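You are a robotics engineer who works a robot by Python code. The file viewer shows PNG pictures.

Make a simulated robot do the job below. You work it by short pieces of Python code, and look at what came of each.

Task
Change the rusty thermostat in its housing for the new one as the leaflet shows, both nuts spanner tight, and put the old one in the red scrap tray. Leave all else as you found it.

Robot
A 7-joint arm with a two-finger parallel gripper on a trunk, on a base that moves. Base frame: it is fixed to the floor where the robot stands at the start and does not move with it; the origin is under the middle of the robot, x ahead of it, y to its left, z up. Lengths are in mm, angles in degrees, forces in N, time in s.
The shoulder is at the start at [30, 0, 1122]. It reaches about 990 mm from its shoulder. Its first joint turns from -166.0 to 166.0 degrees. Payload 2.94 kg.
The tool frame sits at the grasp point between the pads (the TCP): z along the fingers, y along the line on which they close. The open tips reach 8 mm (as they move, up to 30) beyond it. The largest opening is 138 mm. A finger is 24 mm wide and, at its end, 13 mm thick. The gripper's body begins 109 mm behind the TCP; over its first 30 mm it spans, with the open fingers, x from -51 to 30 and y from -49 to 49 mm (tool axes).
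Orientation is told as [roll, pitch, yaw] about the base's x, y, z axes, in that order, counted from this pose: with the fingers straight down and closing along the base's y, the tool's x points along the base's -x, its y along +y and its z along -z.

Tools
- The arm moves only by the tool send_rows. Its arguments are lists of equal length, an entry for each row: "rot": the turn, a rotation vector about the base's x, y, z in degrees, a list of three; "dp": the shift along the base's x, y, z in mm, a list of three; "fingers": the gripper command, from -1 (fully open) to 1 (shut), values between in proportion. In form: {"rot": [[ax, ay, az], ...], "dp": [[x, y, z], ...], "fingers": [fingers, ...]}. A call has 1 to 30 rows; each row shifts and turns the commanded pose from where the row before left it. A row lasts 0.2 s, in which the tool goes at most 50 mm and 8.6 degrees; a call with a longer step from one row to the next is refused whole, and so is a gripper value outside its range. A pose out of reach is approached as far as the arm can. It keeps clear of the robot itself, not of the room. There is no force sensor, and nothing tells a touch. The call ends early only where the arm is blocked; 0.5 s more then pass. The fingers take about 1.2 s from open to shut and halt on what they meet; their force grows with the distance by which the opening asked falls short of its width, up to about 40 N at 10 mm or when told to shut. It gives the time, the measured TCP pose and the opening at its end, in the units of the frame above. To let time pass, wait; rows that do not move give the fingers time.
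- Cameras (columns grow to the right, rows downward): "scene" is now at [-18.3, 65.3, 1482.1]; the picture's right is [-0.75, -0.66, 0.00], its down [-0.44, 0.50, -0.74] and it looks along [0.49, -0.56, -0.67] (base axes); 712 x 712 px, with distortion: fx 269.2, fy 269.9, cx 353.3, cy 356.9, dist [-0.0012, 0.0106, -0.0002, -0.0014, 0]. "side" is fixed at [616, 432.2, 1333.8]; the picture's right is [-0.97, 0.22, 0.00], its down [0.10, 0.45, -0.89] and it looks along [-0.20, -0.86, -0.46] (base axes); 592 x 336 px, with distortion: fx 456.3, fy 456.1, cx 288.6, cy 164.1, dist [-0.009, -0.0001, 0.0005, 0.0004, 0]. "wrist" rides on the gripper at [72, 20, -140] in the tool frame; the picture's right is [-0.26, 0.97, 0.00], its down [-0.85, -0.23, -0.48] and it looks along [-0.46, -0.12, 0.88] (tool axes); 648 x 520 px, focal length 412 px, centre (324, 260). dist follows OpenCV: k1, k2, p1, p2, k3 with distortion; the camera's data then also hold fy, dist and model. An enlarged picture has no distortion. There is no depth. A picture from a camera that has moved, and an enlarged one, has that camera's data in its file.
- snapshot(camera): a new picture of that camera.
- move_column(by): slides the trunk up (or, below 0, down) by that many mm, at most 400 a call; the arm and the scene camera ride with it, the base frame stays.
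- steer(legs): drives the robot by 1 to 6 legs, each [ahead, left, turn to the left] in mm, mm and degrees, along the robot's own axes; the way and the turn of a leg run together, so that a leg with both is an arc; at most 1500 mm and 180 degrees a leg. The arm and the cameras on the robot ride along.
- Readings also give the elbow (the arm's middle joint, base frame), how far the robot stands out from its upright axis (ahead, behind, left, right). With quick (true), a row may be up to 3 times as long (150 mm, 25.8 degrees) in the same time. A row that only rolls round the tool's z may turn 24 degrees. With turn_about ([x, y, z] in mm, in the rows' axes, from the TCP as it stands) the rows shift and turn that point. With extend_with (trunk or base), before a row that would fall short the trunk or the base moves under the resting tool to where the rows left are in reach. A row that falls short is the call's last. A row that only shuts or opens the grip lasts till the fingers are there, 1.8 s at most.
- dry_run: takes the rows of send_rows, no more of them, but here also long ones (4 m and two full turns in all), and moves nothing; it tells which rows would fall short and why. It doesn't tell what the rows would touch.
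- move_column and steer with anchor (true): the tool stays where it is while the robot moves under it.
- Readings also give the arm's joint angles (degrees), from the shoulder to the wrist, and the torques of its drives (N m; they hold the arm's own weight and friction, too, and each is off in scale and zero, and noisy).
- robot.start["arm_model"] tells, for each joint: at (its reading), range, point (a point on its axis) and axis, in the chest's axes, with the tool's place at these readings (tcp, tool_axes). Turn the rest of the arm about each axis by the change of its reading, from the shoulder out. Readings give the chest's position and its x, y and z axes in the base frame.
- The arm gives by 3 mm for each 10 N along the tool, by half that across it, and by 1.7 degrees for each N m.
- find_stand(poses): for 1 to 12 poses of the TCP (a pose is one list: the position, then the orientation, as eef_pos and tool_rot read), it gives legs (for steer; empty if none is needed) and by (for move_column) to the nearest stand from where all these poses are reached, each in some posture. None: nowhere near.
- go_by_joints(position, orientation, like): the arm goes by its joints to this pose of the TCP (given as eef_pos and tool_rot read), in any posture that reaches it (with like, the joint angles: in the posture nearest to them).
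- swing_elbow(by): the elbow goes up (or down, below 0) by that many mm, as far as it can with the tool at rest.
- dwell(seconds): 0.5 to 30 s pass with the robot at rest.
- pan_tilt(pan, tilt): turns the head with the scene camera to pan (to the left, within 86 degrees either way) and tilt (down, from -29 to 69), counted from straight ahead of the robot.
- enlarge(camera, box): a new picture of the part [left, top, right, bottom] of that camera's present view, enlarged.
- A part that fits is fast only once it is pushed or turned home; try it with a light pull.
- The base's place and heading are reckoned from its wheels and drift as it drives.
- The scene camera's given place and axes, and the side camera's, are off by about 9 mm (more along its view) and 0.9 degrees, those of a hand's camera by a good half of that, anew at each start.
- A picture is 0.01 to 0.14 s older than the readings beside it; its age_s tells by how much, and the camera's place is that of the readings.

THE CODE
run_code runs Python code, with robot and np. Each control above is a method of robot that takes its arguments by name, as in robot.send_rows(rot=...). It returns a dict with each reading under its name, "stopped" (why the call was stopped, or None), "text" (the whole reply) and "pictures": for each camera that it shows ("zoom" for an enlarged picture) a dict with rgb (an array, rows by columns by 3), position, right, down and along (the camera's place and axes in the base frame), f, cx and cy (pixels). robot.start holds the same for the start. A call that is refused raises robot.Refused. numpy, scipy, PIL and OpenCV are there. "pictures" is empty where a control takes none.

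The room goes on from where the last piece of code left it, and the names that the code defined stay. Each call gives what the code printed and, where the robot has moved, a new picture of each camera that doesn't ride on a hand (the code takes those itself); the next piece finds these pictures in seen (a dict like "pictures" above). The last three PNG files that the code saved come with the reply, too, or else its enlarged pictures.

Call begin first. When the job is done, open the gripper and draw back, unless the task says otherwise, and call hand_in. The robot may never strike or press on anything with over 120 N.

Request:
begin()

```text
The code runs in /workdir/runs/start0.
t: 0.0
eef_pos: [43.8, -324.0, 1067.4]
tool_rot: [-0.1, 0.0, 0.1]
opening: 137.9
joint angles: [82.1, -4.9, -5.3, 124.6, -0.5, 60.3, -87.1]
joint torques: [0.11, -7.14, 0.52, -6.22, -0.02, -0.05, 0.05]
elbow: [29.0, -5.9, 1484.6]
trunk travel left (down, up): [-343.0, 111.0]
robot x, y, heading: [2.6, 0.9, -0.0]
stands out: [283.0, 283.0, 283.0, 417.0]
chest position: [0.6, 0.4, 1124.2]
chest axes: [[1.0, 0.0, 0.0], [0.0, 1.0, 0.0], [0.0, 0.0, 1.0]]
head pan, tilt: [-48.5, 42.1]
at 0 s; pictures: scene, side
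```

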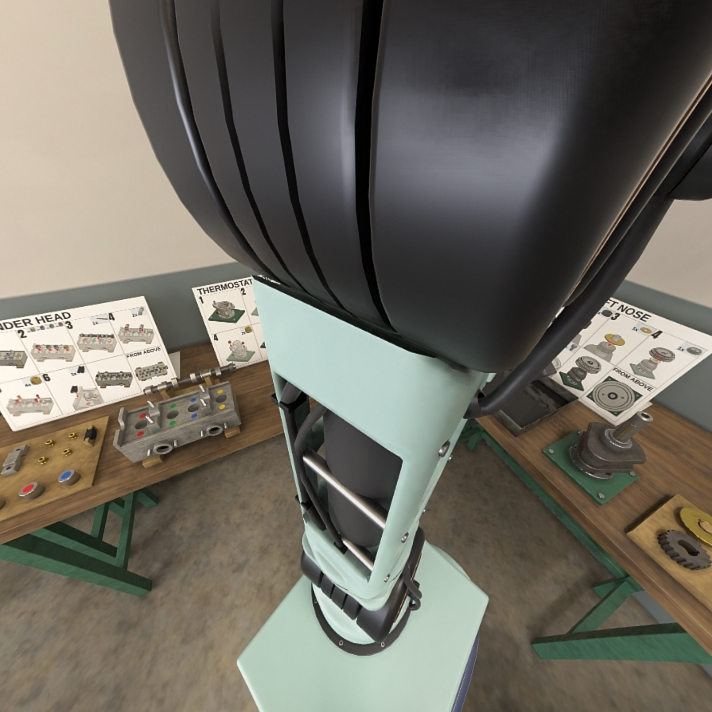

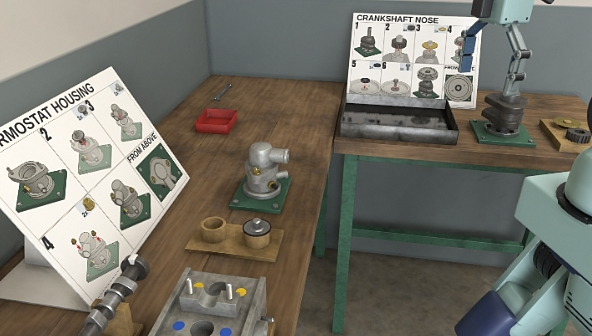

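```python
import json
from PIL import Image
print({k:v for k,v in robot.start.items() if k not in ('pictures','text')})
def save(p,name):
    Image.fromarray(p['rgb']).save(name)
r=robot.enlarge(camera='side',box=[0,60,200,320]); z=r['pictures']['zoom']; save(z,'a.png'); print(z['rgb'].shape,{k:v for k,v in z.items() if k!='rgb'})
r=robot.enlarge(camera='side',box=[180,130,320,270]); z=r['pictures']['zoom']; save(z,'b.png')
r=robot.enlarge(camera='side',box=[170,60,270,150]); z=r['pictures']['zoom']; save(z,'c.png')
```

```text
{'stopped': None, 't': 0.0, 'eef_pos': [43.8, -324.0, 1067.4], 'tool_rot': [-0.1, 0.0, 0.1], 'opening': 137.9, 'joint angles': [82.1, -4.9, -5.3, 124.6, -0.5, 60.3, -87.1], 'joint torques': [0.11, -7.14, 0.52, -6.22, -0.02, -0.05, 0.05], 'elbow': [29.0, -5.9, 1484.6], 'trunk travel left (down, up)': [-343.0, 111.0], 'robot x, y, heading': [2.6, 0.9, -0.0], 'stands out': [283.0, 283.0, 283.0, 417.0], 'chest position': [0.6, 0.4, 1124.2], 'chest axes': [[1.0, 0.0, 0.0], [0.0, 1.0, 0.0], [0.0, 0.0, 1.0]], 'head pan, tilt': [-48.5, 42.1], 'arm_model': {'at': [82.09, -4.9, -5.32, 124.61, -0.52, 60.28, -87.13], 'range': [[-164.0, 164.0], [-84.0, 118.0], [-147.0, 147.0], [2.0, 147.0], [-164.0, 164.0], [-115.0, 115.0], [-172.0, 172.0]], 'point': [[30.0, 0.0, -140.0], [30.0, 0.0, 0.0], [28.7, 9.1, 107.6], [27.3, -3.6, 361.6], [32.7, -117.7, 335.8], [43.1, -324.1, 217.8], [43.1, -324.1, 147.8]], 'axis': [[0.0, 0.0, -1.0], [0.9905, 0.1376, 0.0], [-0.0118, 0.0847, 0.9963], [0.9989, 0.0456, 0.0079], [0.0435, -0.8674, -0.4958], [0.9987, 0.0501, 0.0], [0.0, 0.0, -1.0]], 'slides': [False, False, False, False, False, False, False], 'tcp': [43.1, -324.1, -54.2], 'tool_axes': [[-1.0, -0.0001, 0.0], [-0.0001, 1.0, 0.0], [0.0, 0.0, -1.0]]}}
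(335, 592, 3) {'position': array([ 616. ,  432.2, 1333.8]), 'right': array([-0.9745,  0.2242,  0.    ]), 'down': array([ 0.1037,  0.4507, -0.8866]), 'along': array([-0.1988, -0.8641, -0.4624]), 'f': 584.0, 'cx': 394.8, 'cy': 134.1, 'age_s': 0.064}
at 0 s; pictures: a.png, b.png, c.png
```

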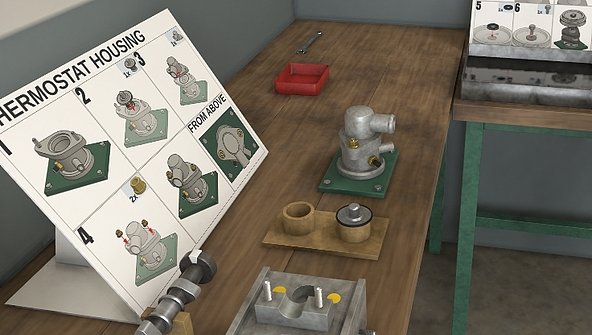

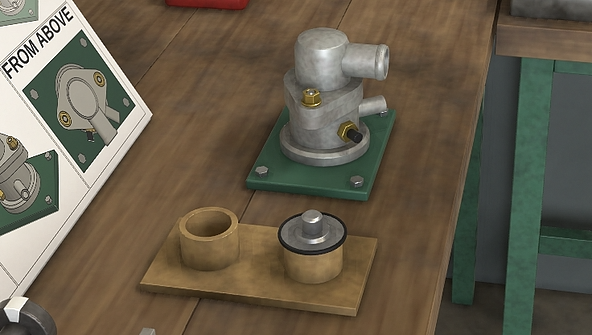

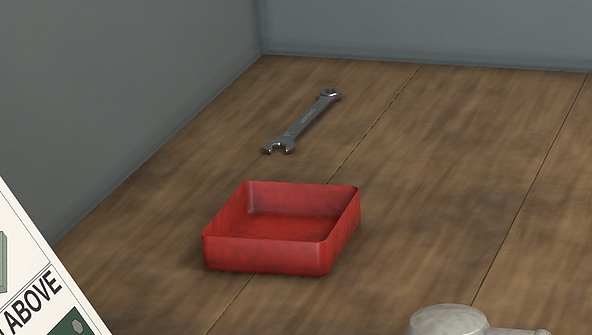

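```python
r=robot.enlarge(camera='side',box=[0,110,110,215]); z=r['pictures']['zoom']; save(z,'a.png')
r=robot.enlarge(camera='side',box=[55,85,165,180]); z=r['pictures']['zoom']; save(z,'b.png')
r=robot.enlarge(camera='side',box=[40,175,160,285]); z=r['pictures']['zoom']; save(z,'c.png')
```

```text
at 0 s; pictures: a.png, b.png, c.png
```

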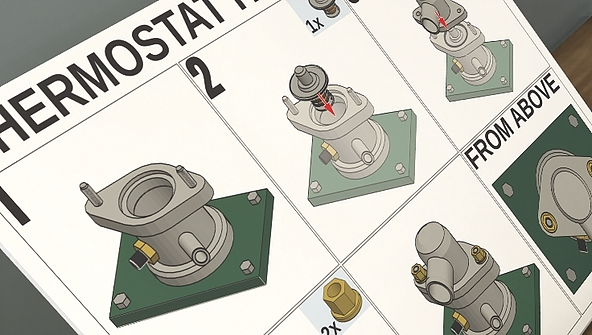

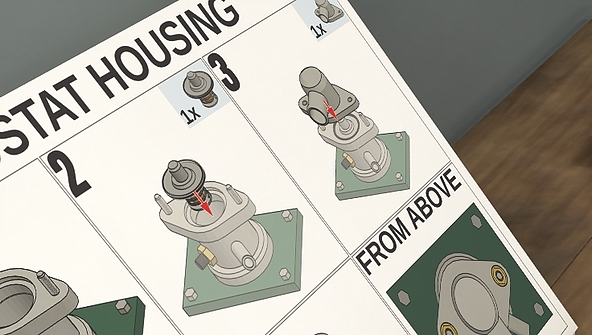

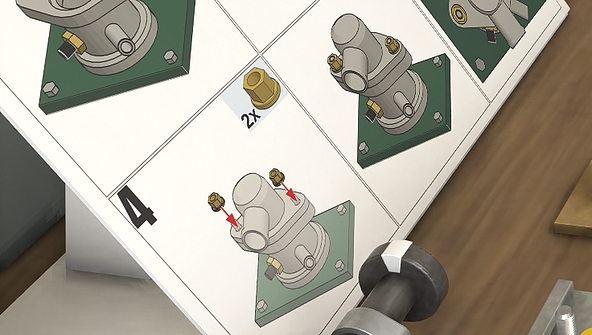

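```python
import cv2
from scipy.spatial.transform import Rotation as Rot
def ray(p,u,v):
    if 'dist' in p and p['dist'] is not None:
        K=np.array([[p['f'],0,p['cx']],[0,p.get('fy',p['f']),p['cy']],[0,0,1.]])
        x,y=cv2.undistortPoints(np.array([[[u,v]]],float),K,np.array(p['dist'],float))[0,0]
    else:
        x=(u-p['cx'])/p['f']; y=(v-p['cy'])/p.get('fy',p['f'])
    d=np.array(p['along'])+x*np.array(p['right'])+y*np.array(p['down'])
    return np.array(p['position'],float),d/np.linalg.norm(d)
def onz(p,u,v,z):
    o,d=ray(p,u,v); return o+d*(z-o[2])/d[2]
def proj(p,X):
    X=np.array(X,float)-p['position']
    a=X@np.array(p['along']); x=X@np.array(p['right'])/a; y=X@np.array(p['down'])/a
    if 'dist' in p and p['dist'] is not None:
        k1,k2,p1,p2,k3=p['dist']; r2=x*x+y*y; k=1+k1*r2+k2*r2*r2+k3*r2**3
        x,y=x*k+2*p1*x*y+p2*(r2+2*x*x), y*k+p1*(r2+2*y*y)+2*p2*x*y
    return np.array([p['cx']+p['f']*x,p['cy']+p.get('fy',p['f'])*y]).T
def tri(obs):
    A=np.zeros((3,3));b=np.zeros(3);R=[]
    for p,u,v in obs:
        o,d=ray(p,u,v);M=np.eye(3)-np.outer(d,d);A+=M;b+=M@o;R.append((o,M))
    X=np.linalg.solve(A,b)
    return X,[round(float(np.linalg.norm(M@(X-o))),2) for o,M in R]
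np.set_printoptions(precision=2,suppress=True,linewidth=150)
S=robot.start['pictures']
print({k:v for k,v in S['scene'].items() if k!='rgb'})
print(tri([(S['scene'],642,418),(S['side'],515,75)]))
print(tri([(S['scene'],545,450),(S['side'],471,121)]))
print(tri([(S['scene'],122,410),(S['side'],190,281)]))
for z in (750,800,850):
    print(z,[onz(S['side'],u,v,z) for u,v in [(261,198),(216,128),(222,92),(297,335),(335,135),(211,76)]])
w=robot.snapshot(camera='wrist'); print(w['text']); save(w['pictures']['wrist'],'a.png')
```

```text
{'position': array([ -18.3,   65.3, 1482.1]), 'right': array([-0.75, -0.66,  0.  ]), 'down': array([-0.44,  0.5 , -0.74]), 'along': array([ 0.49, -0.56, -0.67]), 'f': 269.2, 'cx': 353.3, 'cy': 356.9, 'fy': 269.9, 'dist': array([-0.  ,  0.01, -0.  , -0.  ,  0.  ]), 'model': 'radial', 'age_s': 0.049}
(array([-263.69, -624.43,  974.77]), [4.44, 4.44])
(array([-134.29, -546.73,  856.11]), [31.08, 31.08])
(array([ 614.68,  111.75, 1021.53]), [31.77, 31.77])
750 [array([ 469.98, -500.65,  750.  ]), array([ 538.78, -960.38,  750.  ]), array([  483.96, -1322.41,   750.  ]), array([485.4 , -75.32, 750.  ]), array([ 177.93, -819.44,  750.  ]), array([  509.76, -1553.06,   750.  ])]
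800 [array([ 482.48, -420.76,  800.  ]), array([ 545.39, -841.11,  800.  ]), array([  495.27, -1172.13,   800.  ]), array([496.58, -31.86, 800.  ]), array([ 215.45, -712.24,  800.  ]), array([  518.86, -1383.03,   800.  ])]
850 [array([ 494.99, -340.86,  850.  ]), array([ 552.  , -721.84,  850.  ]), array([  506.58, -1021.86,   850.  ]), array([507.77,  11.61, 850.  ]), array([ 252.97, -605.05,  850.  ]), array([  527.96, -1213.  ,   850.  ])]
taken
at 0 s; pictures: a.png
```

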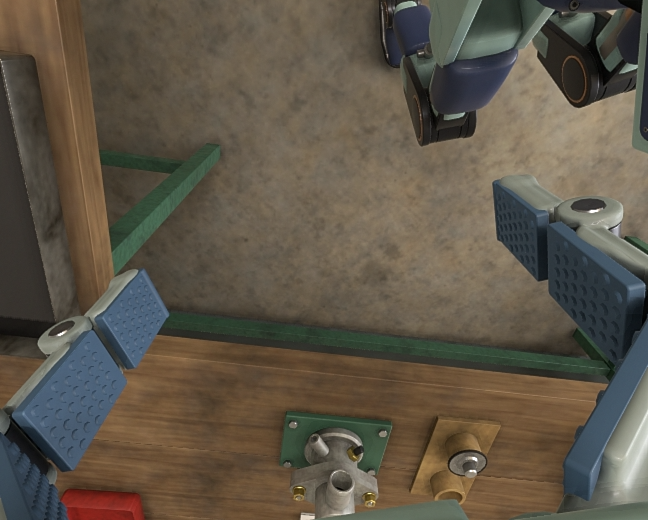

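```python
W=w['pictures']['wrist']; print({k:v for k,v in W.items() if k!='rgb'})
print('new th top',tri([(W,471,472),(S['side'],180+70+(312-296)/2.39/1,200+(215-167.5)/2.39)]))
print('plate corner',tri([(W,392,423),(S['side'],250+(369-296)/2.39,200+(195-167.5)/2.39)]))
print('nut',tri([(W,370,500),(S['side'],250+(311-296)/2.39,200+(92-167.5)/2.39)]))
r=robot.enlarge(camera='wrist',box=[260,390,510,520]); z=r['pictures']['zoom']; save(z,'a.png')
```

```text
{'position': array([ -28.8, -304.5, 1208. ]), 'right': array([0.26, 0.96, 0.  ]), 'down': array([ 0.85, -0.23,  0.48]), 'along': array([ 0.46, -0.12, -0.88]), 'f': 412.1, 'cx': 324.0, 'cy': 260.0, 'age_s': 0.033}
new th top (array([ 517.49, -249.93,  859.89]), [1.65, 1.65])
plate corner (array([ 454.66, -338.12,  811.77]), [1.79, 1.79])
nut (array([ 494.26, -386.35,  890.77]), [2.89, 2.89])
at 0 s; pictures: a.png
```

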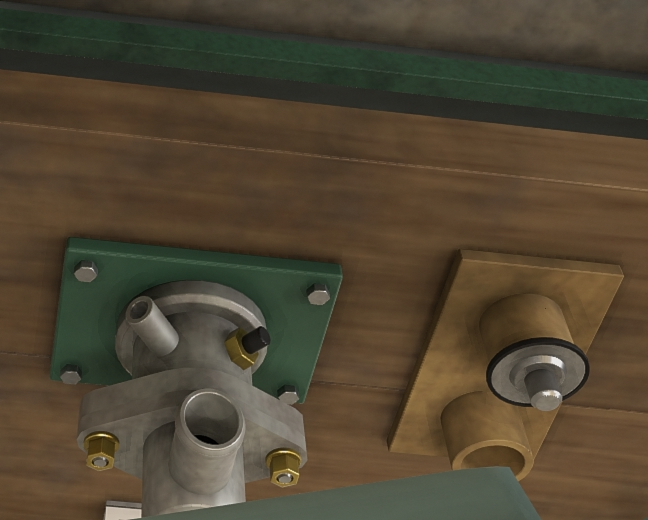

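```python
R0=np.diag([-1.,1,-1])
def rpy2R(r): return Rot.from_euler('xyz',r,degrees=True).as_matrix()@R0
def R2rpy(R): return Rot.from_matrix(R@R0.T).as_euler('xyz',degrees=True)
st={'last':robot.start,'g':-1.0}
def upd(r):
    if 'eef_pos' in r: st['last']=r
    return r
def pose():
    r=st['last']; return np.array(r['eef_pos'],float),rpy2R(r['tool_rot'])
def show(r=None):
    r=r or st['last']
    print('t',r['t'],'pos',r['eef_pos'],'rot',r['tool_rot'],'open',r['opening'],'q',r['joint angles'],'stop',r['stopped'])
for z in (800,):
    print([onz(S['side'],u,v,z) for u,v in [(335,135),(560,150),(590,152),(211,76),(340,78),(190,178),(90,305),(0,280)]])
print([onz(W,u,v,800) for u,v in [(160,335),(600,385),(82,0),(114,290)]])
r=upd(robot.pan_tilt(pan=-86,tilt=45)); a=robot.snapshot(camera='scene')['pictures']['scene']; save(a,'a.png')
r=upd(robot.pan_tilt(pan=20,tilt=45)); b=robot.snapshot(camera='scene')['pictures']['scene']; save(b,'b.png')
print(r['text'])
```

```text
[array([ 215.45, -712.24,  800.  ]), array([-345.53, -481.86,  800.  ]), array([-415.26, -453.36,  800.  ]), array([  518.86, -1383.03,   800.  ]), array([   21.96, -1240.16,   800.  ]), array([ 632.44, -548.16,  800.  ]), array([ 803.38, -163.57,  800.  ]), array([ 962.53, -259.1 ,  800.  ])]
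[array([ 233.23, -587.55,  800.  ]), array([467.82, -53.39, 800.  ]), array([-108.21, -492.58,  800.  ]), array([ 158.2 , -609.82,  800.  ])]
t: 4.2
eef_pos: [43.8, -324.0, 1067.4]
tool_rot: [-0.1, 0.0, 0.1]
opening: 137.9
joint angles: [82.1, -4.9, -5.3, 124.6, -0.5, 60.3, -87.1]
joint torques: [-0.1, -7.25, 0.29, -6.21, 0.01, -0.03, 0.04]
elbow: [29.0, -5.9, 1484.6]
trunk travel left (down, up): [-343.0, 111.0]
robot x, y, heading: [2.6, 0.9, -0.0]
stands out: [283.0, 283.0, 283.0, 417.0]
chest position: [0.6, 0.4, 1124.2]
chest axes: [[1.0, 0.0, 0.0], [0.0, 1.0, 0.0], [0.0, 0.0, 1.0]]
head pan, tilt: [20.1, 45.0]
at 4 s; pictures: scene, side, a.png, b.png
```

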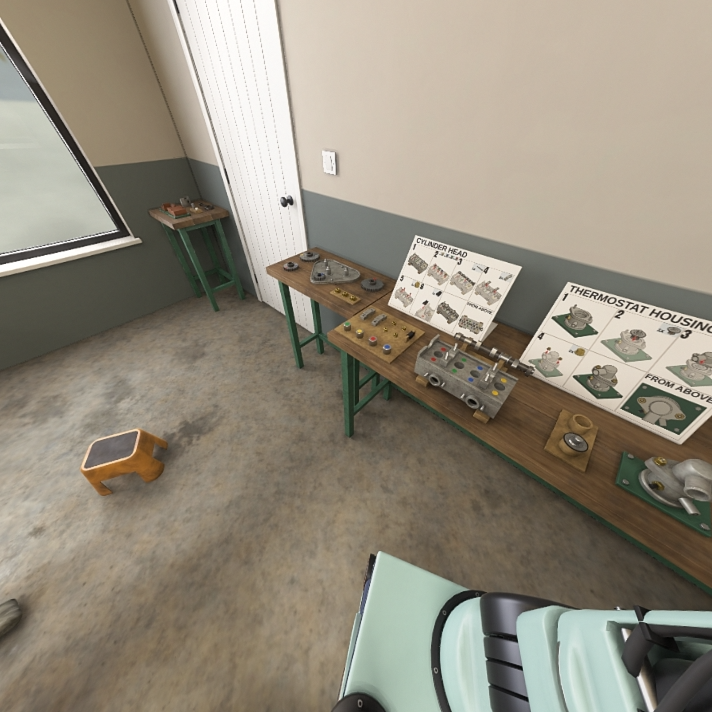

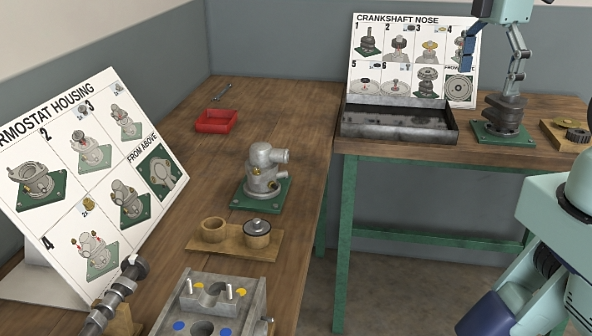

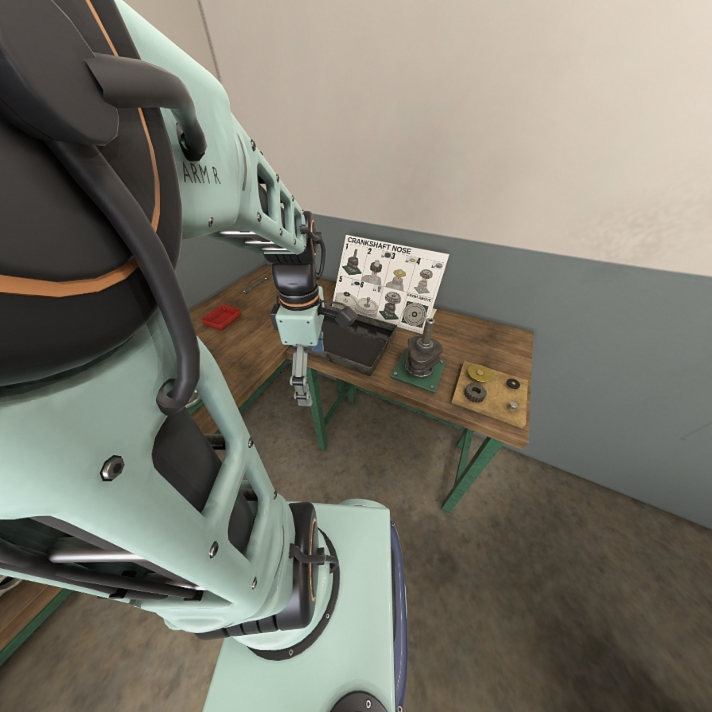

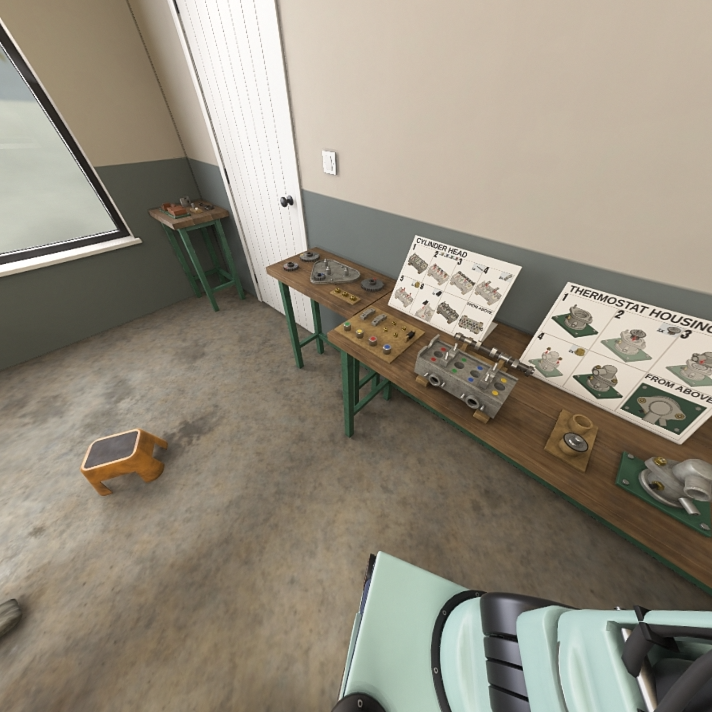

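```python
print(tri([(a,243,291),(S['side'],215,99)]), tri([(a,265,277),(S['side'],229,85)]), tri([(a,221,318),(S['side'],216,121)]))
r=upd(robot.pan_tilt(pan=-10,tilt=40)); c=robot.snapshot(camera='scene')['pictures']['scene']
P=[proj(c,X) for X in ([632,-548,800],[803,-163,800],[750,-600,1050],[930,-220,1050])]; print(P)
P=np.array(P); l,t=P.min(0)-10; rr,bb=P.max(0)+10
r=robot.enlarge(camera='scene',box=[int(l),int(t),int(rr),int(bb)]); save(r['pictures']['zoom'],'a.png')
```

```text
(array([  525.32, -1029.45,   812.54]), [12.91, 12.91]) (array([  463.06, -1166.55,   812.9 ]), [13.77, 13.77]) (array([ 538.64, -815.81,  817.85]), [14.95, 14.95])
[array([572.82, 392.12]), array([444.21, 353.23]), array([616.31, 307.3 ]), array([469.62, 277.03])]
at 5 s; pictures: scene, side, a.png
```

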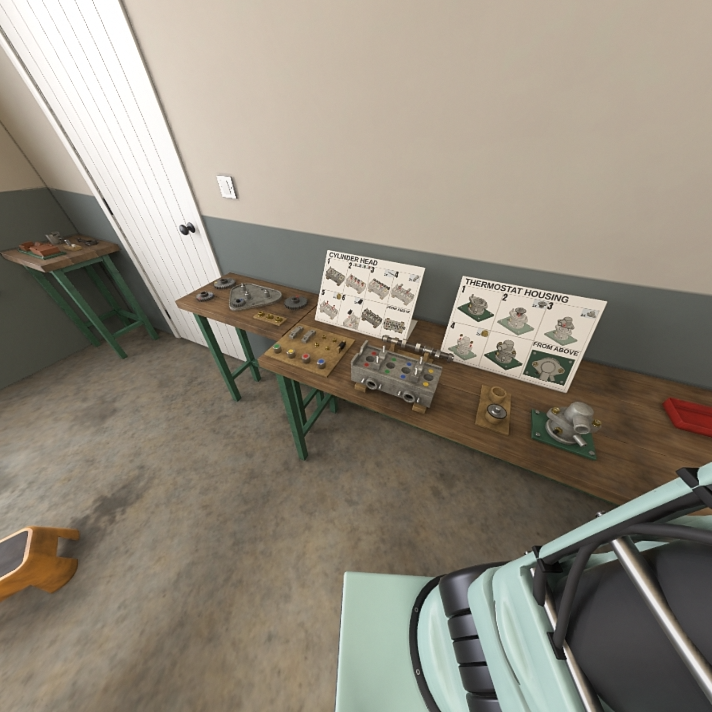

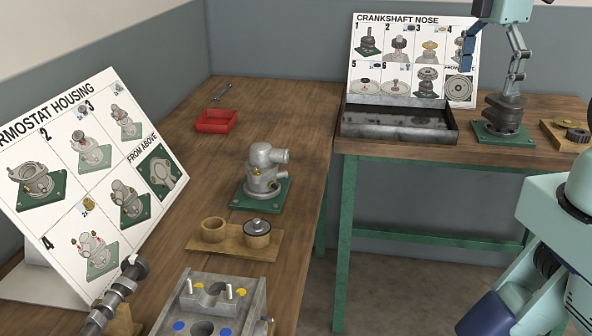

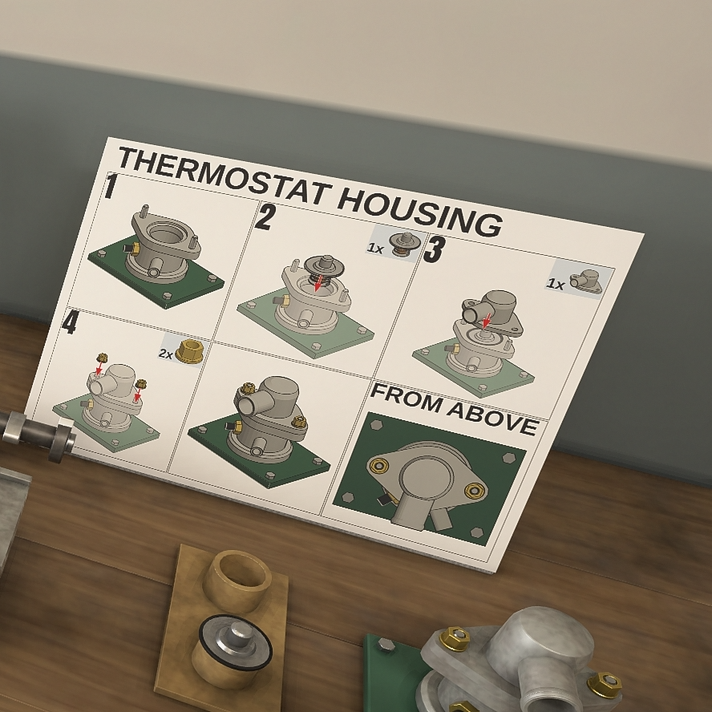

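```python
st['cmd']=None
def rows_to(p0,Ra,p1,Rb,step=45.,astep=8.):
    dp=np.array(p1,float)-p0; rv=Rot.from_matrix(Rb@Ra.T).as_rotvec(degrees=True)
    n=max(1,int(np.ceil(max(np.linalg.norm(dp)/step,np.linalg.norm(rv)/astep)-1e-9)))
    return [list(rv/n)]*n,[list(dp/n)]*n
def send(rot,dp,fing,**kw):
    r=None
    for i in range(0,len(rot),30):
        r=upd(robot.send_rows(rot=[list(map(float,x)) for x in rot[i:i+30]],dp=[list(map(float,x)) for x in dp[i:i+30]],fingers=[float(x) for x in fing[i:i+30]],**kw))
        if r['stopped']: print('STOPPED',r['stopped']); break
    return r
def cmd():
    if st['cmd'] is None: st['cmd']=pose()
    return st['cmd']
def goto(p=None,R=None,g=None,step=45.,astep=8.,**kw):
    p0,Ra=cmd()
    p=p0 if p is None else np.array(p,float)
    if R is None: R=Ra
    elif np.shape(R)==(3,): R=rpy2R(R)
    if g is not None: st['g']=g
    rot,dp=rows_to(p0,Ra,p,R,step,astep)
    r=send(rot,dp,[st['g']]*len(rot),**kw)
    st['cmd']=None if r['stopped'] else (p.copy(),R.copy())
    return r
def dry(p,R):
    p0,Ra=cmd()
    if np.shape(R)==(3,): R=rpy2R(R)
    rot,dp=rows_to(p0,Ra,p,R,200,30)
    return robot.dry_run(rot=[list(map(float,x)) for x in rot],dp=[list(map(float,x)) for x in dp],fingers=[st['g']]*len(rot))['text']
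def wshot(name=None):
    r=robot.snapshot(camera='wrist'); p=r['pictures']['wrist']; p['tcp']=pose()
    if name: save(p,name)
    return p
def wzoom(box,name=None,cam='wrist'):
    r=robot.enlarge(camera=cam,box=[int(x) for x in box]); p=r['pictures']['zoom']; p['tcp']=pose()
    if name: save(p,name)
    return p
print(dry([400,-400,1050],[0,0,-22]))
r=goto([400,-400,1050],[0,0,-22]); print(r['text']); print(r['pictures'].keys())
w1=wshot('a.png')
```

```text
every row is in reach
t: 7.6
eef_pos: [400.5, -399.5, 1050.7]
tool_rot: [0.0, 0.4, -22.1]
opening: 137.9
joint angles: [53.6, 30.0, 9.4, 81.7, -5.0, 69.2, -21.6]
joint torques: [0.15, -16.5, 0.98, -6.58, 0.03, -0.05, 0.06]
elbow: [160.5, -166.7, 1420.2]
joints allow a turn about the tool's z of: [230.0, -180.0]
trunk travel left (down, up): [-343.0, 111.0]
robot x, y, heading: [2.6, 0.9, -0.0]
stands out: [454.0, 283.0, 283.0, 488.0]
chest position: [0.3, 0.6, 1124.5]
chest axes: [[1.0, 0.0, 0.0004], [0.0, 1.0, -0.0003], [-0.0004, 0.0003, 1.0]]
head pan, tilt: [3.3, 42.2]
dict_keys([])
at 8 s; pictures: scene, side, a.png
```

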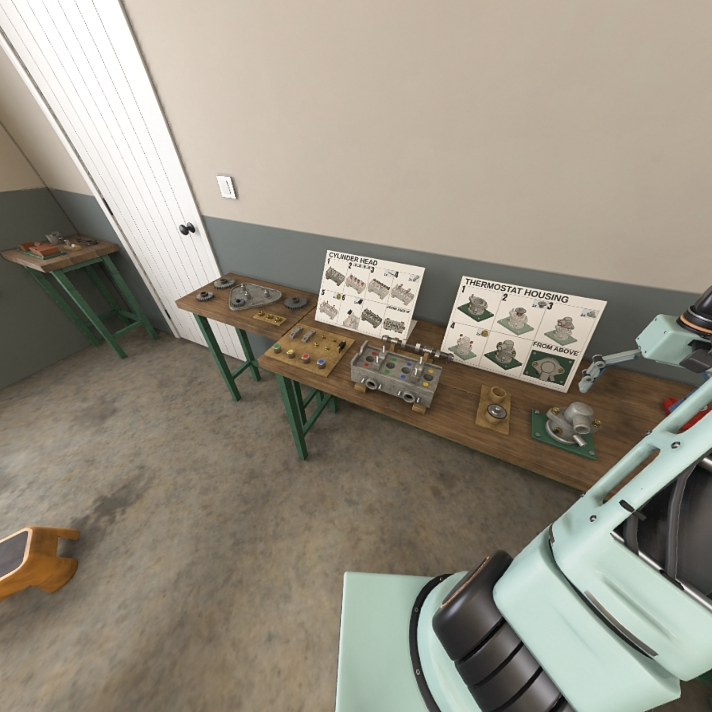

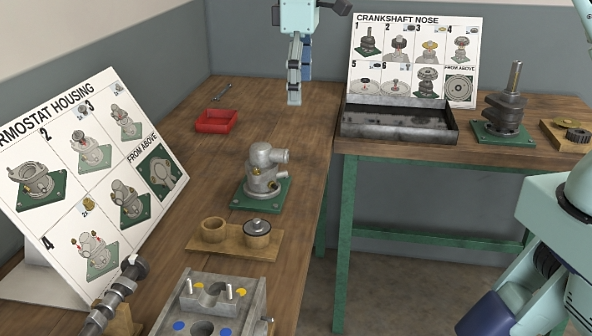

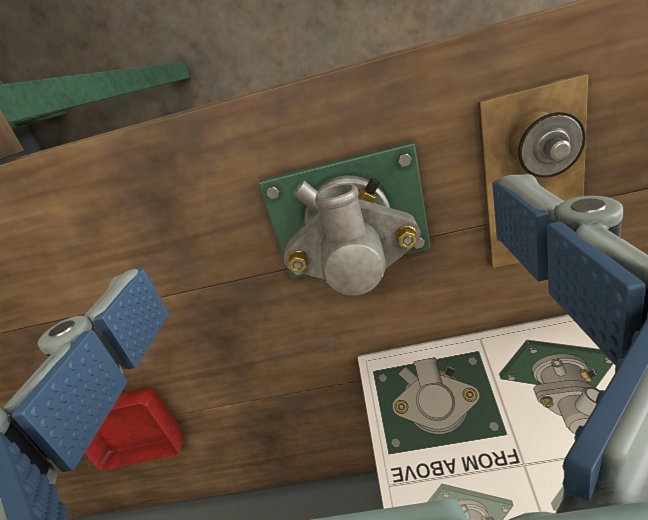

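```python
z1=wzoom([240,130,450,310],'a.png')
def Rtilt(yaw,tilt,spin=0):
    # fingers lean forward (toward heading yaw) by tilt; spin about tool z
    return (Rot.from_euler('z',yaw,degrees=True)*Rot.from_euler('y',-tilt,degrees=True)*Rot.from_euler('z',spin,degrees=True)).as_matrix()@R0
print(dry([380,-700,1050],Rtilt(-65,20)))
r=goto([380,-700,1050],Rtilt(-65,20)); show()
w2=wshot('b.png')
```

```text
every row is in reach
t 9.8 pos [378.7, -697.8, 1051.4] rot [0.2, -19.9, -65.4] open 137.9 q [63.3, 69.0, 0.5, 12.4, -1.0, 78.8, 2.0] stop None
at 10 s; pictures: scene, side, a.png, b.png
```

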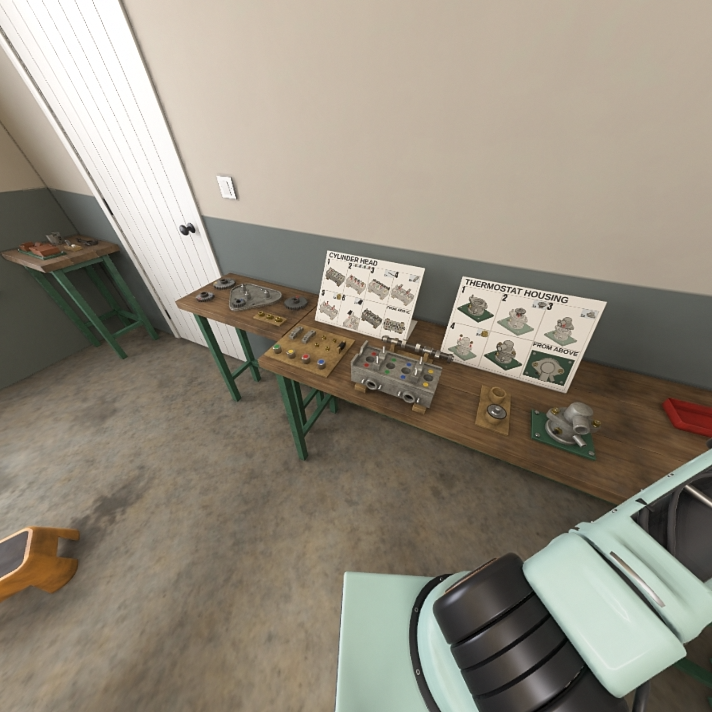

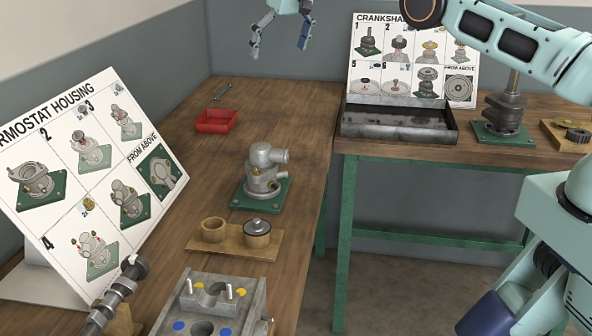

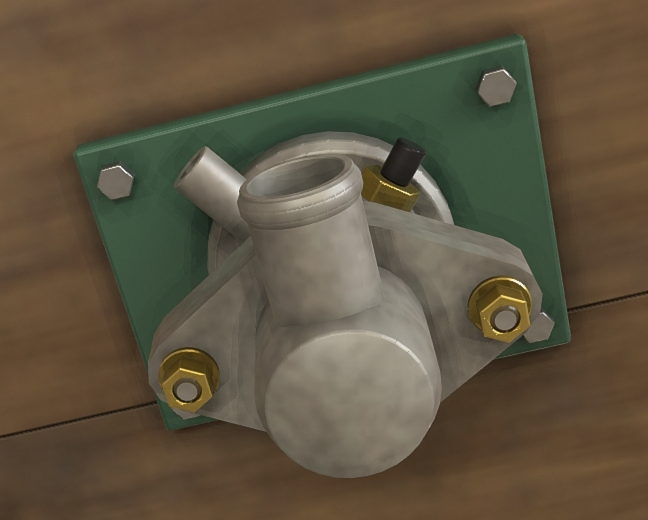

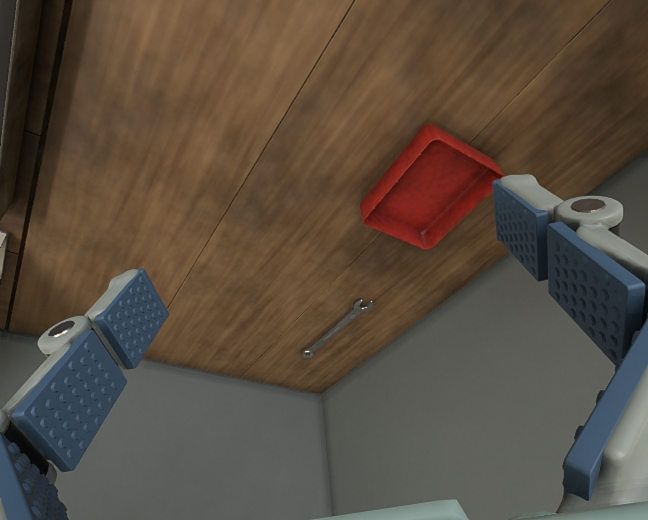

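```python
z2=wzoom([285,285,395,373],'a.png')
print(tri([(w2,365,305),(S['side'],215,99)]), tri([(w2,309,353),(S['side'],229,85)]))
for zz in (800,810):
  print(zz,onz(w2,365,305,zz),onz(w2,309,353,zz),'corner',onz(w2,321,393,zz),'wallA',onz(w2,640,152,zz),'wallB',onz(w2,10,333,zz))
  print(' tableA end',onz(w2,73,0,zz),onz(w2,10,330,zz))
  print(' edgeA',onz(w1,0,164,zz),onz(w1,590,0,zz))
print('nuts',tri([(w1,298,264),(W,299,496)]),tri([(w1,409,240),(W,370,500)]))
print('plate',tri([(w1,259,181),(W,286,411)]),tri([(w1,415,143),(W,392,421)]))
print('board',tri([(w1,479,102),(W,438,417)]),tri([(w1,588,75),(W,501,425)]))
print('th',tri([(w1,561,149),(W,471,473)]))
print('leaflet',tri([(w1,358,356),(S['side'],190,178)]))
print('leaflet top',tri([(c,607,300),(S['side'],112,67)]))
```

```text
(array([  527.75, -1042.21,   817.96]), [3.32, 3.32]) (array([  466.36, -1169.61,   822.52]), [3.35, 3.35])
800 [  533.66 -1061.97   800.  ] [  471.08 -1203.34   800.  ] corner [  520.   -1358.43   800.  ] wallA [ 770.06 -766.99  800.  ] wallB [   32.21 -1157.96   800.  ]
 tableA end [ 217.96 -707.16  800.  ] [   34.72 -1150.13   800.  ]
 edgeA [ 236.29 -663.63  800.  ] [ 447.49 -165.4   800.  ]
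810 [  528.51 -1048.7    810.  ] [  467.67 -1186.13   810.  ] corner [  515.22 -1336.89   810.  ] wallA [ 758.3  -761.95  810.  ] wallB [   41.05 -1142.01   810.  ]
 tableA end [ 221.61 -703.8   810.  ] [   43.5 -1134.4   810. ]
 edgeA [ 238.96 -655.76  810.  ] [ 444.76 -170.25  810.  ]
nuts (array([ 458.3 , -470.28,  890.18]), [0.43, 0.43]) (array([ 497.81, -385.84,  885.63]), [0.14, 0.14])
plate (array([ 397.96, -475.54,  804.98]), [0.57, 0.57]) (array([ 458.57, -337.19,  803.24]), [0.24, 0.24])
board (array([ 460.53, -274.02,  808.92]), [0.64, 0.64]) (array([ 495.93, -191.47,  812.01]), [0.56, 0.56])
th (array([ 515.58, -249.7 ,  860.77]), [0.14, 0.14])
leaflet (array([ 630.91, -523.16,  812.19]), [1.68, 1.68])
leaflet top (array([ 766.13, -574.76, 1068.02]), [3.26, 3.26])
at 10 s; pictures: a.png
```

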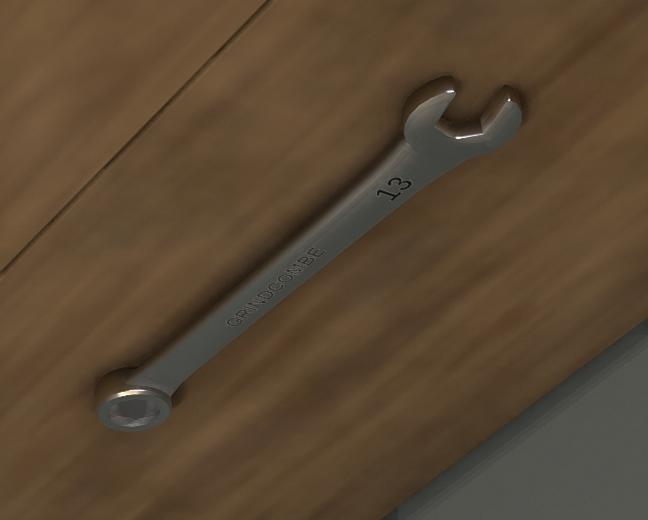

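```python
import time
def fs(poses):
    try:
        r=robot.find_stand(poses=[[float(x) for x in list(p)+list(R2rpy(R))] for p,R in poses]); return r['text']
    except robot.Refused as e: return 'refused '+str(e)
sp=np.array([499,-1120,812.])
print(fs([(sp,rpy2R([0,0,-113]))]))
for tl in (20,35,50,60):
    print(tl,fs([(sp,Rtilt(-113,tl))]))
    print(tl,'h',fs([(sp,Rtilt(-65,tl,-48))]))
```

```text
legs: None
by: None
20 legs: None
by: None
20 h legs: None
by: None
35 legs: [[375.0, -375.0, 0.0]]
by: -300.0
35 h legs: [[375.0, -375.0, 0.0]]
by: -300.0
50 legs: [[375.0, -375.0, 0.0]]
by: -300.0
50 h legs: [[300.0, -375.0, 0.0]]
by: -300.0
60 legs: [[375.0, -375.0, 0.0]]
by: -300.0
60 h legs: [[225.0, -375.0, 0.0]]
by: -300.0
at 10 s; pictures: scene, side
```

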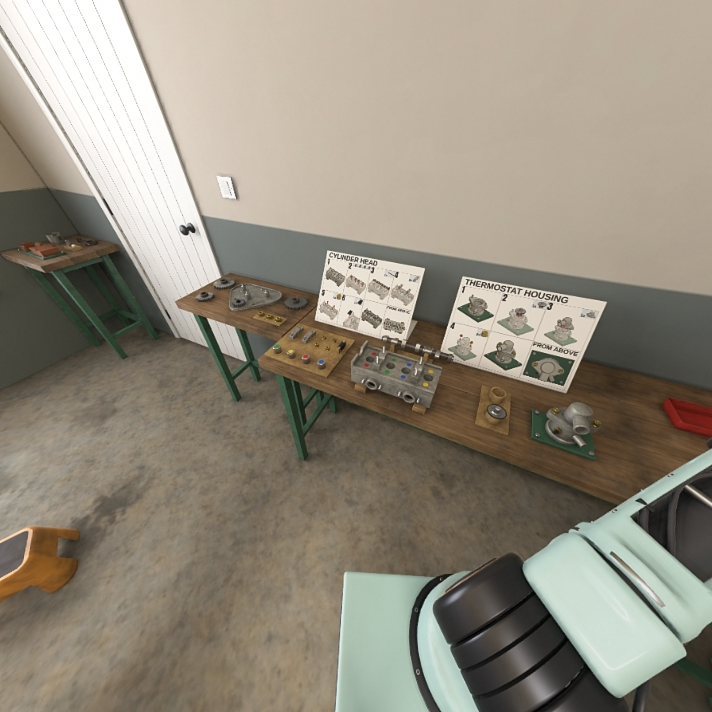

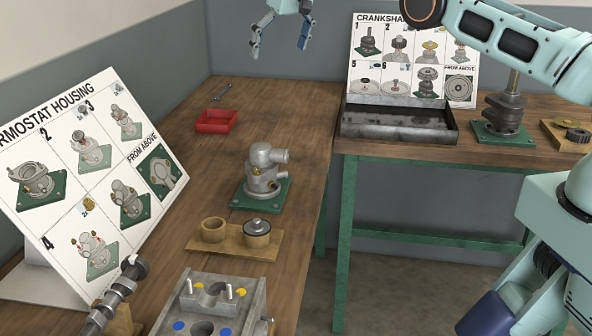

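```python
r=goto([200,-420,1100],[0,0,-65]); show()
w3=wshot('a.png')
print(dry([200,-400,1100],Rtilt(-65,-25)))
r=goto([200,-400,1100],Rtilt(-65,-25)); show()
w4=wshot('b.png')
s1=wzoom([300,130,592,336],'c.png','side')
```

```text
t 12.4 pos [197.1, -418.6, 1099.7] rot [0.1, -0.1, -65.0] open 137.9 q [65.6, 12.6, -3.2, 98.3, 0.8, 69.0, -4.0] stop None
every row is in reach
t 13.7 pos [199.6, -399.5, 1101.1] rot [0.1, 25.1, -64.9] open 137.9 q [66.0, 29.1, -0.9, 78.4, -0.3, 97.5, -2.0] stop None
at 14 s; pictures: scene, side, a.png, b.png, c.png
```

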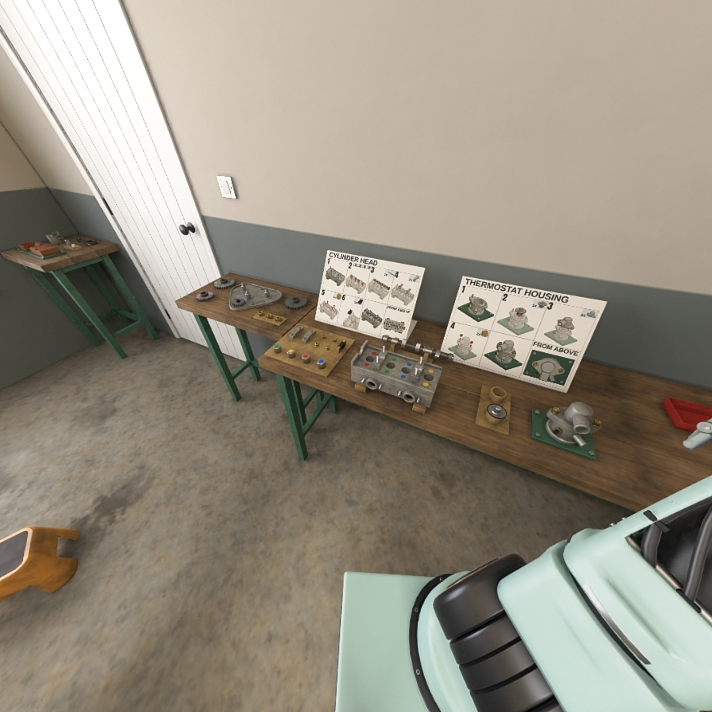

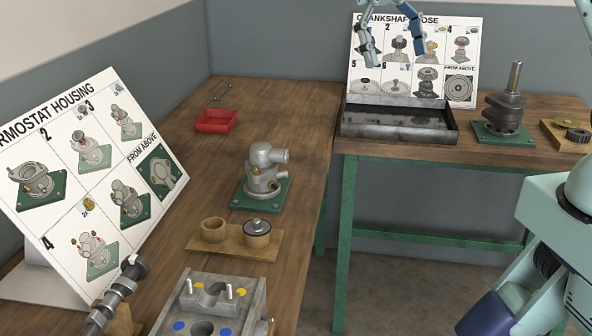

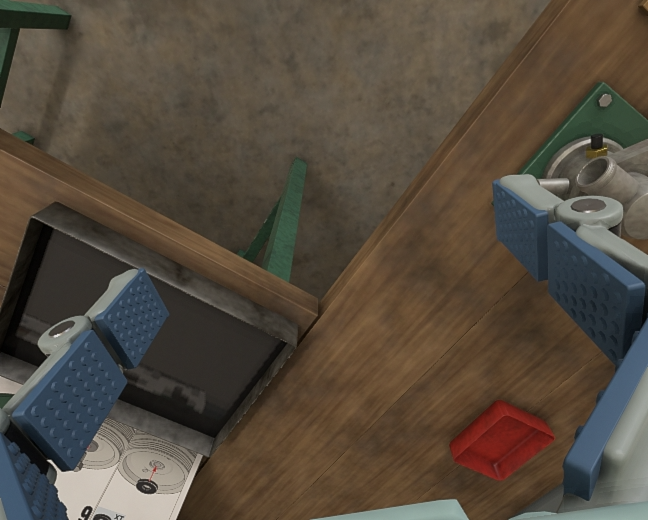

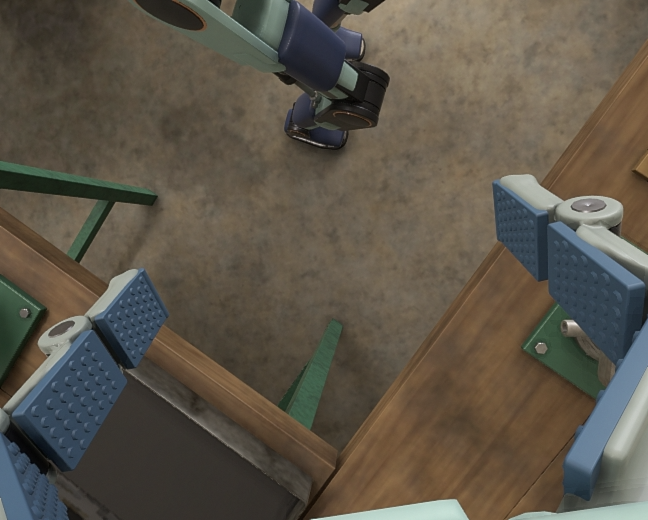

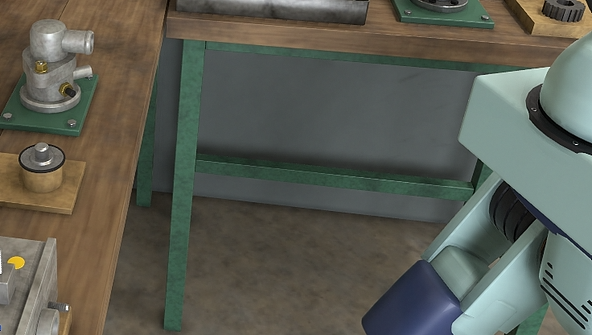

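```python
th=np.radians(-23); U=np.array([np.cos(th),np.sin(th),0]); V=np.array([-np.sin(th),np.cos(th),0])
def uv(X): X=np.array(X); return np.array([X@U,X@V,X[2]])
X,e=tri([(w3,318,313),(w4,336,463),(W,114,290)]); print('cornerB',X,e,uv(X))
X,e=tri([(w3,318,300),(w4,338,450)]); print('cornerB low',X,e,uv(X))
X,e=tri([(w3,299,159),(w4,336,321),(W,212,145)]); print('footB',X,e,uv(X))
X,e=tri([(w3,70,20),(w4,157,198)]); print('footB2',X,e,uv(X))
print('feet robot',[onz(w4,u,v,0) for u,v in [(286,135),(345,148),(366,45)]])
print('knee',tri([(w4,385,105),(W,472,125)]))
print([uv(onz(w3,u,v,803)) for u,v in [(570,0),(322,315)]],[uv(onz(w4,u,v,803)) for u,v in [(648,52),(338,470)]])
print([uv(onz(w3,u,v,850)) for u,v in [(0,148),(318,313)]])
print(tri([(w3,451,451),(w2,361,222)]))
r=goto([250,-330,1100],Rtilt(-55,-50)); show()
w5=wshot('a.png')
```

```text
cornerB [ 243.67 -762.26  625.67] [21.12, 6.5, 17.61] [ 522.13 -606.46  625.67]
cornerB low [ 229.63 -638.8   803.98] [0.56, 0.56] [ 460.97 -498.3   803.98]
footB [ 166.84 -704.05  -76.95] [1.96, 7.1, 8.83] [ 428.67 -582.89  -76.95]
footB2 [-357.62 -409.62  204.73] [2.81, 2.81] [-169.14 -516.79  204.73]
feet robot [array([ -89.85, -149.09,    0.  ]), array([  95.  , -156.24,    0.  ]), array([ 97.18, 146.5 ,   0.  ])]
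knee (array([195.08, -89.58, 359.4 ]), [28.66, 28.66])
[array([ 478.04, -102.12,  803.  ]), array([ 478.02, -516.43,  803.  ])] [array([475.85,  30.42, 803.  ]), array([ 475.01, -518.08,  803.  ])]
[array([ 101.18, -488.54,  850.  ]), array([ 454.11, -487.54,  850.  ])]
(array([ 484.24, -889.45,  808.48]), [2.7, 2.7])
t 14.8 pos [237.9, -342.9, 1100.2] rot [-0.4, 45.1, -57.2] open 137.9 q [57.2, 39.0, -1.4, 71.1, -0.6, 114.9, -1.7] stop None
at 15 s; pictures: scene, side, a.png
```

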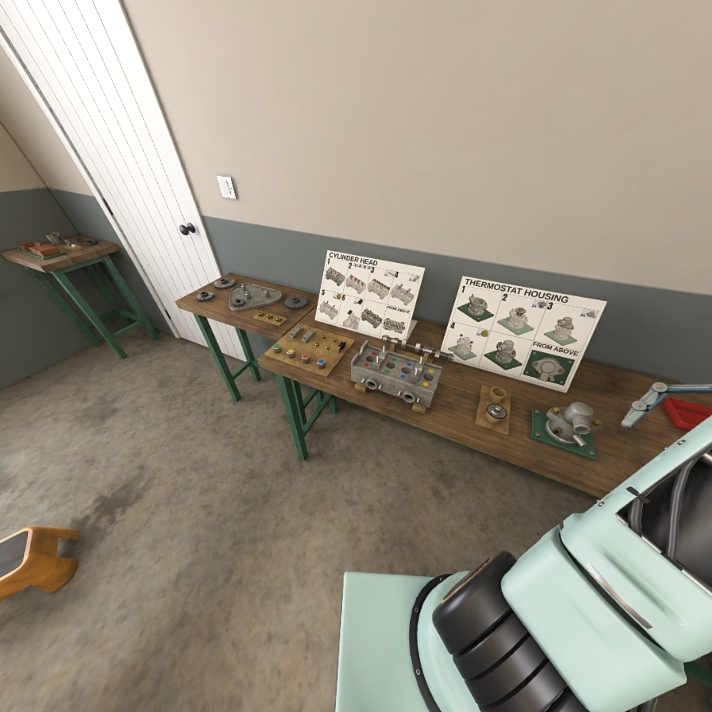

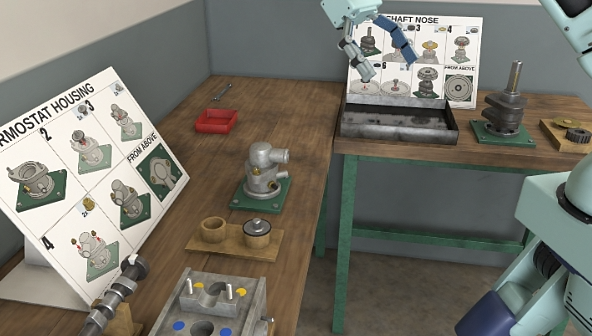

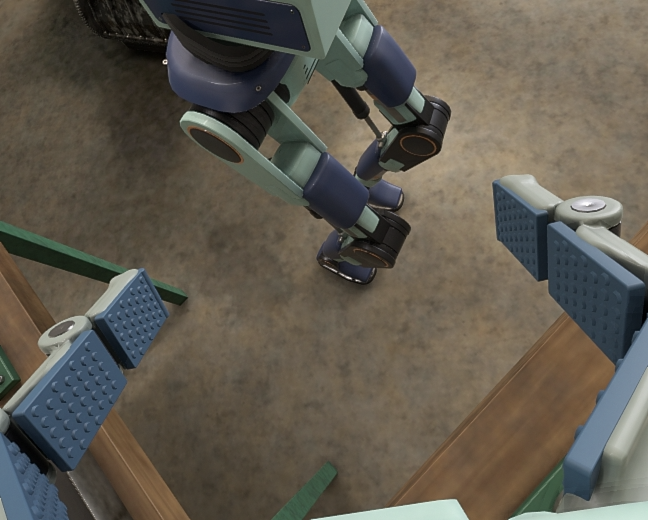

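```python
print(st['last']['text'][:600])
st['cmd']=None
def goto(p=None,R=None,g=None,step=45.,astep=8.,**kw):
    p0,Ra=cmd()
    p=p0 if p is None else np.array(p,float)
    if R is None: R=Ra
    elif np.shape(R)==(3,): R=rpy2R(R)
    if g is not None: st['g']=g
    rot,dp=rows_to(p0,Ra,p,R,step,astep)
    r=send(rot,dp,[st['g']]*len(rot),**kw)
    st['cmd']=None if r['stopped'] else (p.copy(),R.copy())
    pm,Rm=pose(); e=np.linalg.norm(pm-p); ea=np.linalg.norm(Rot.from_matrix(Rm@R.T).as_rotvec(degrees=True))
    if e>3 or ea>1.5: print('OFF by',pm-p,round(ea,2), '|', r['text'].split('\n')[0][:200])
    return r
def grip(g,n=1):
    st['g']=g
    return send([[0,0,0]]*n,[[0,0,0]]*n,[g]*n)
def XY(u,v,z): return u*U+v*V+np.array([0,0,z])
r=goto(XY(560,-100,1010),[0,0,-23]); show()
r=goto(); show()
```

```text
t: 14.8
eef_pos: [237.9, -342.9, 1100.2]
tool_rot: [-0.4, 45.1, -57.2]
opening: 137.9
joint angles: [57.2, 39.0, -1.4, 71.1, -0.6, 114.9, -1.7]
joint torques: [0.09, -18.08, 0.35, -5.36, 0.07, 1.11, 0.06]
elbow: [165.8, -212.3, 1383.0]
out of reach, approached as far as the arm can: row 4 (row 4: joint 6 at its end (1 is at the shoulder); short by 16.0 mm and 5.0 degrees)
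joints allow a turn about the tool's z of: [180.0, -170.0]
trunk travel left (down, up): [-343.0, 111.0]
robot x, y, heading: [2.6, 0.9, -0.0]
stands out: [400.0, 283.0, 283.0, 565.0]
chest position: [-1.2, 0.4, 1122.6]
chest
OFF by [3.59 2.56 1.4 ] 0.61 | t: 16.7
t 16.7 pos [480.0, -308.3, 1011.4] rot [0.0, 0.6, -23.1] open 137.9 q [39.9, 32.2, 8.0, 84.7, -4.9, 63.9, -8.0] stop None
OFF by [3.39 2.66 1.5 ] 0.42 | t: 16.9
t 16.9 pos [479.8, -308.2, 1011.5] rot [0.1, 0.4, -23.1] open 137.9 q [40.0, 32.0, 8.0, 84.9, -4.7, 63.8, -8.0] stop None
at 17 s; pictures: scene, side
```

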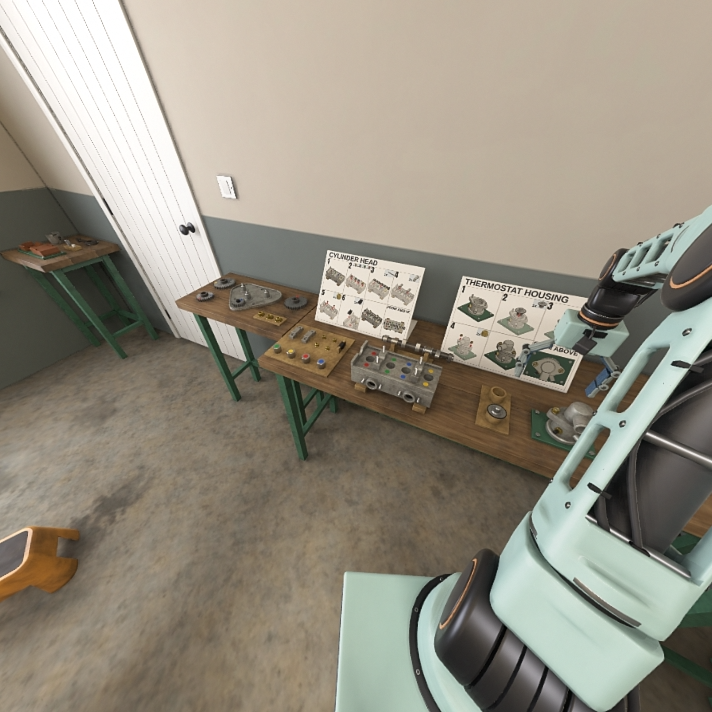

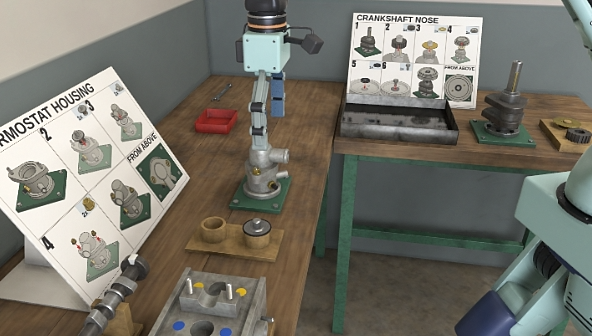

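```python
def sync():
    upd(robot.dwell(seconds=0.5)); st['cmd']=pose()
sync(); show()
r=goto(XY(560,-100,1020),[0,0,-105]); sync(); show()
ims=[];FZ=[]
for g in (-1,0.5,0.8,1):
    r=grip(g); upd(robot.dwell(seconds=0.5)); print(g,st['last']['opening'])
    zz=wzoom([190,20,340,170],None,'side'); ww=wshot()
    FZ.append((g,st['last']['opening'],zz,ww))
Image.fromarray(np.vstack([np.hstack([FZ[0][2]['rgb'],FZ[1][2]['rgb']]),np.hstack([FZ[2][2]['rgb'],FZ[3][2]['rgb']])])).save('a.png')
Image.fromarray(np.vstack([np.hstack([FZ[0][3]['rgb'],FZ[1][3]['rgb']]),np.hstack([FZ[2][3]['rgb'],FZ[3][3]['rgb']])])).save('b.png')
```

```text
t 17.4 pos [479.5, -308.4, 1011.5] rot [0.1, 0.4, -23.1] open 137.9 q [40.0, 32.0, 8.0, 85.0, -4.7, 63.7, -8.0] stop None
OFF by [-3.81 -2.64  0.2 ] 0.46 | t: 20.1
t 20.6 pos [472.8, -313.3, 1020.2] rot [-0.2, -0.3, -105.2] open 137.9 q [27.7, 31.3, -10.5, 85.0, 5.6, 64.4, 66.1] stop None
-1 137.9
0.5 34.3
0.8 13.0
1 0.1
at 25 s; pictures: scene, side, a.png, b.png
```

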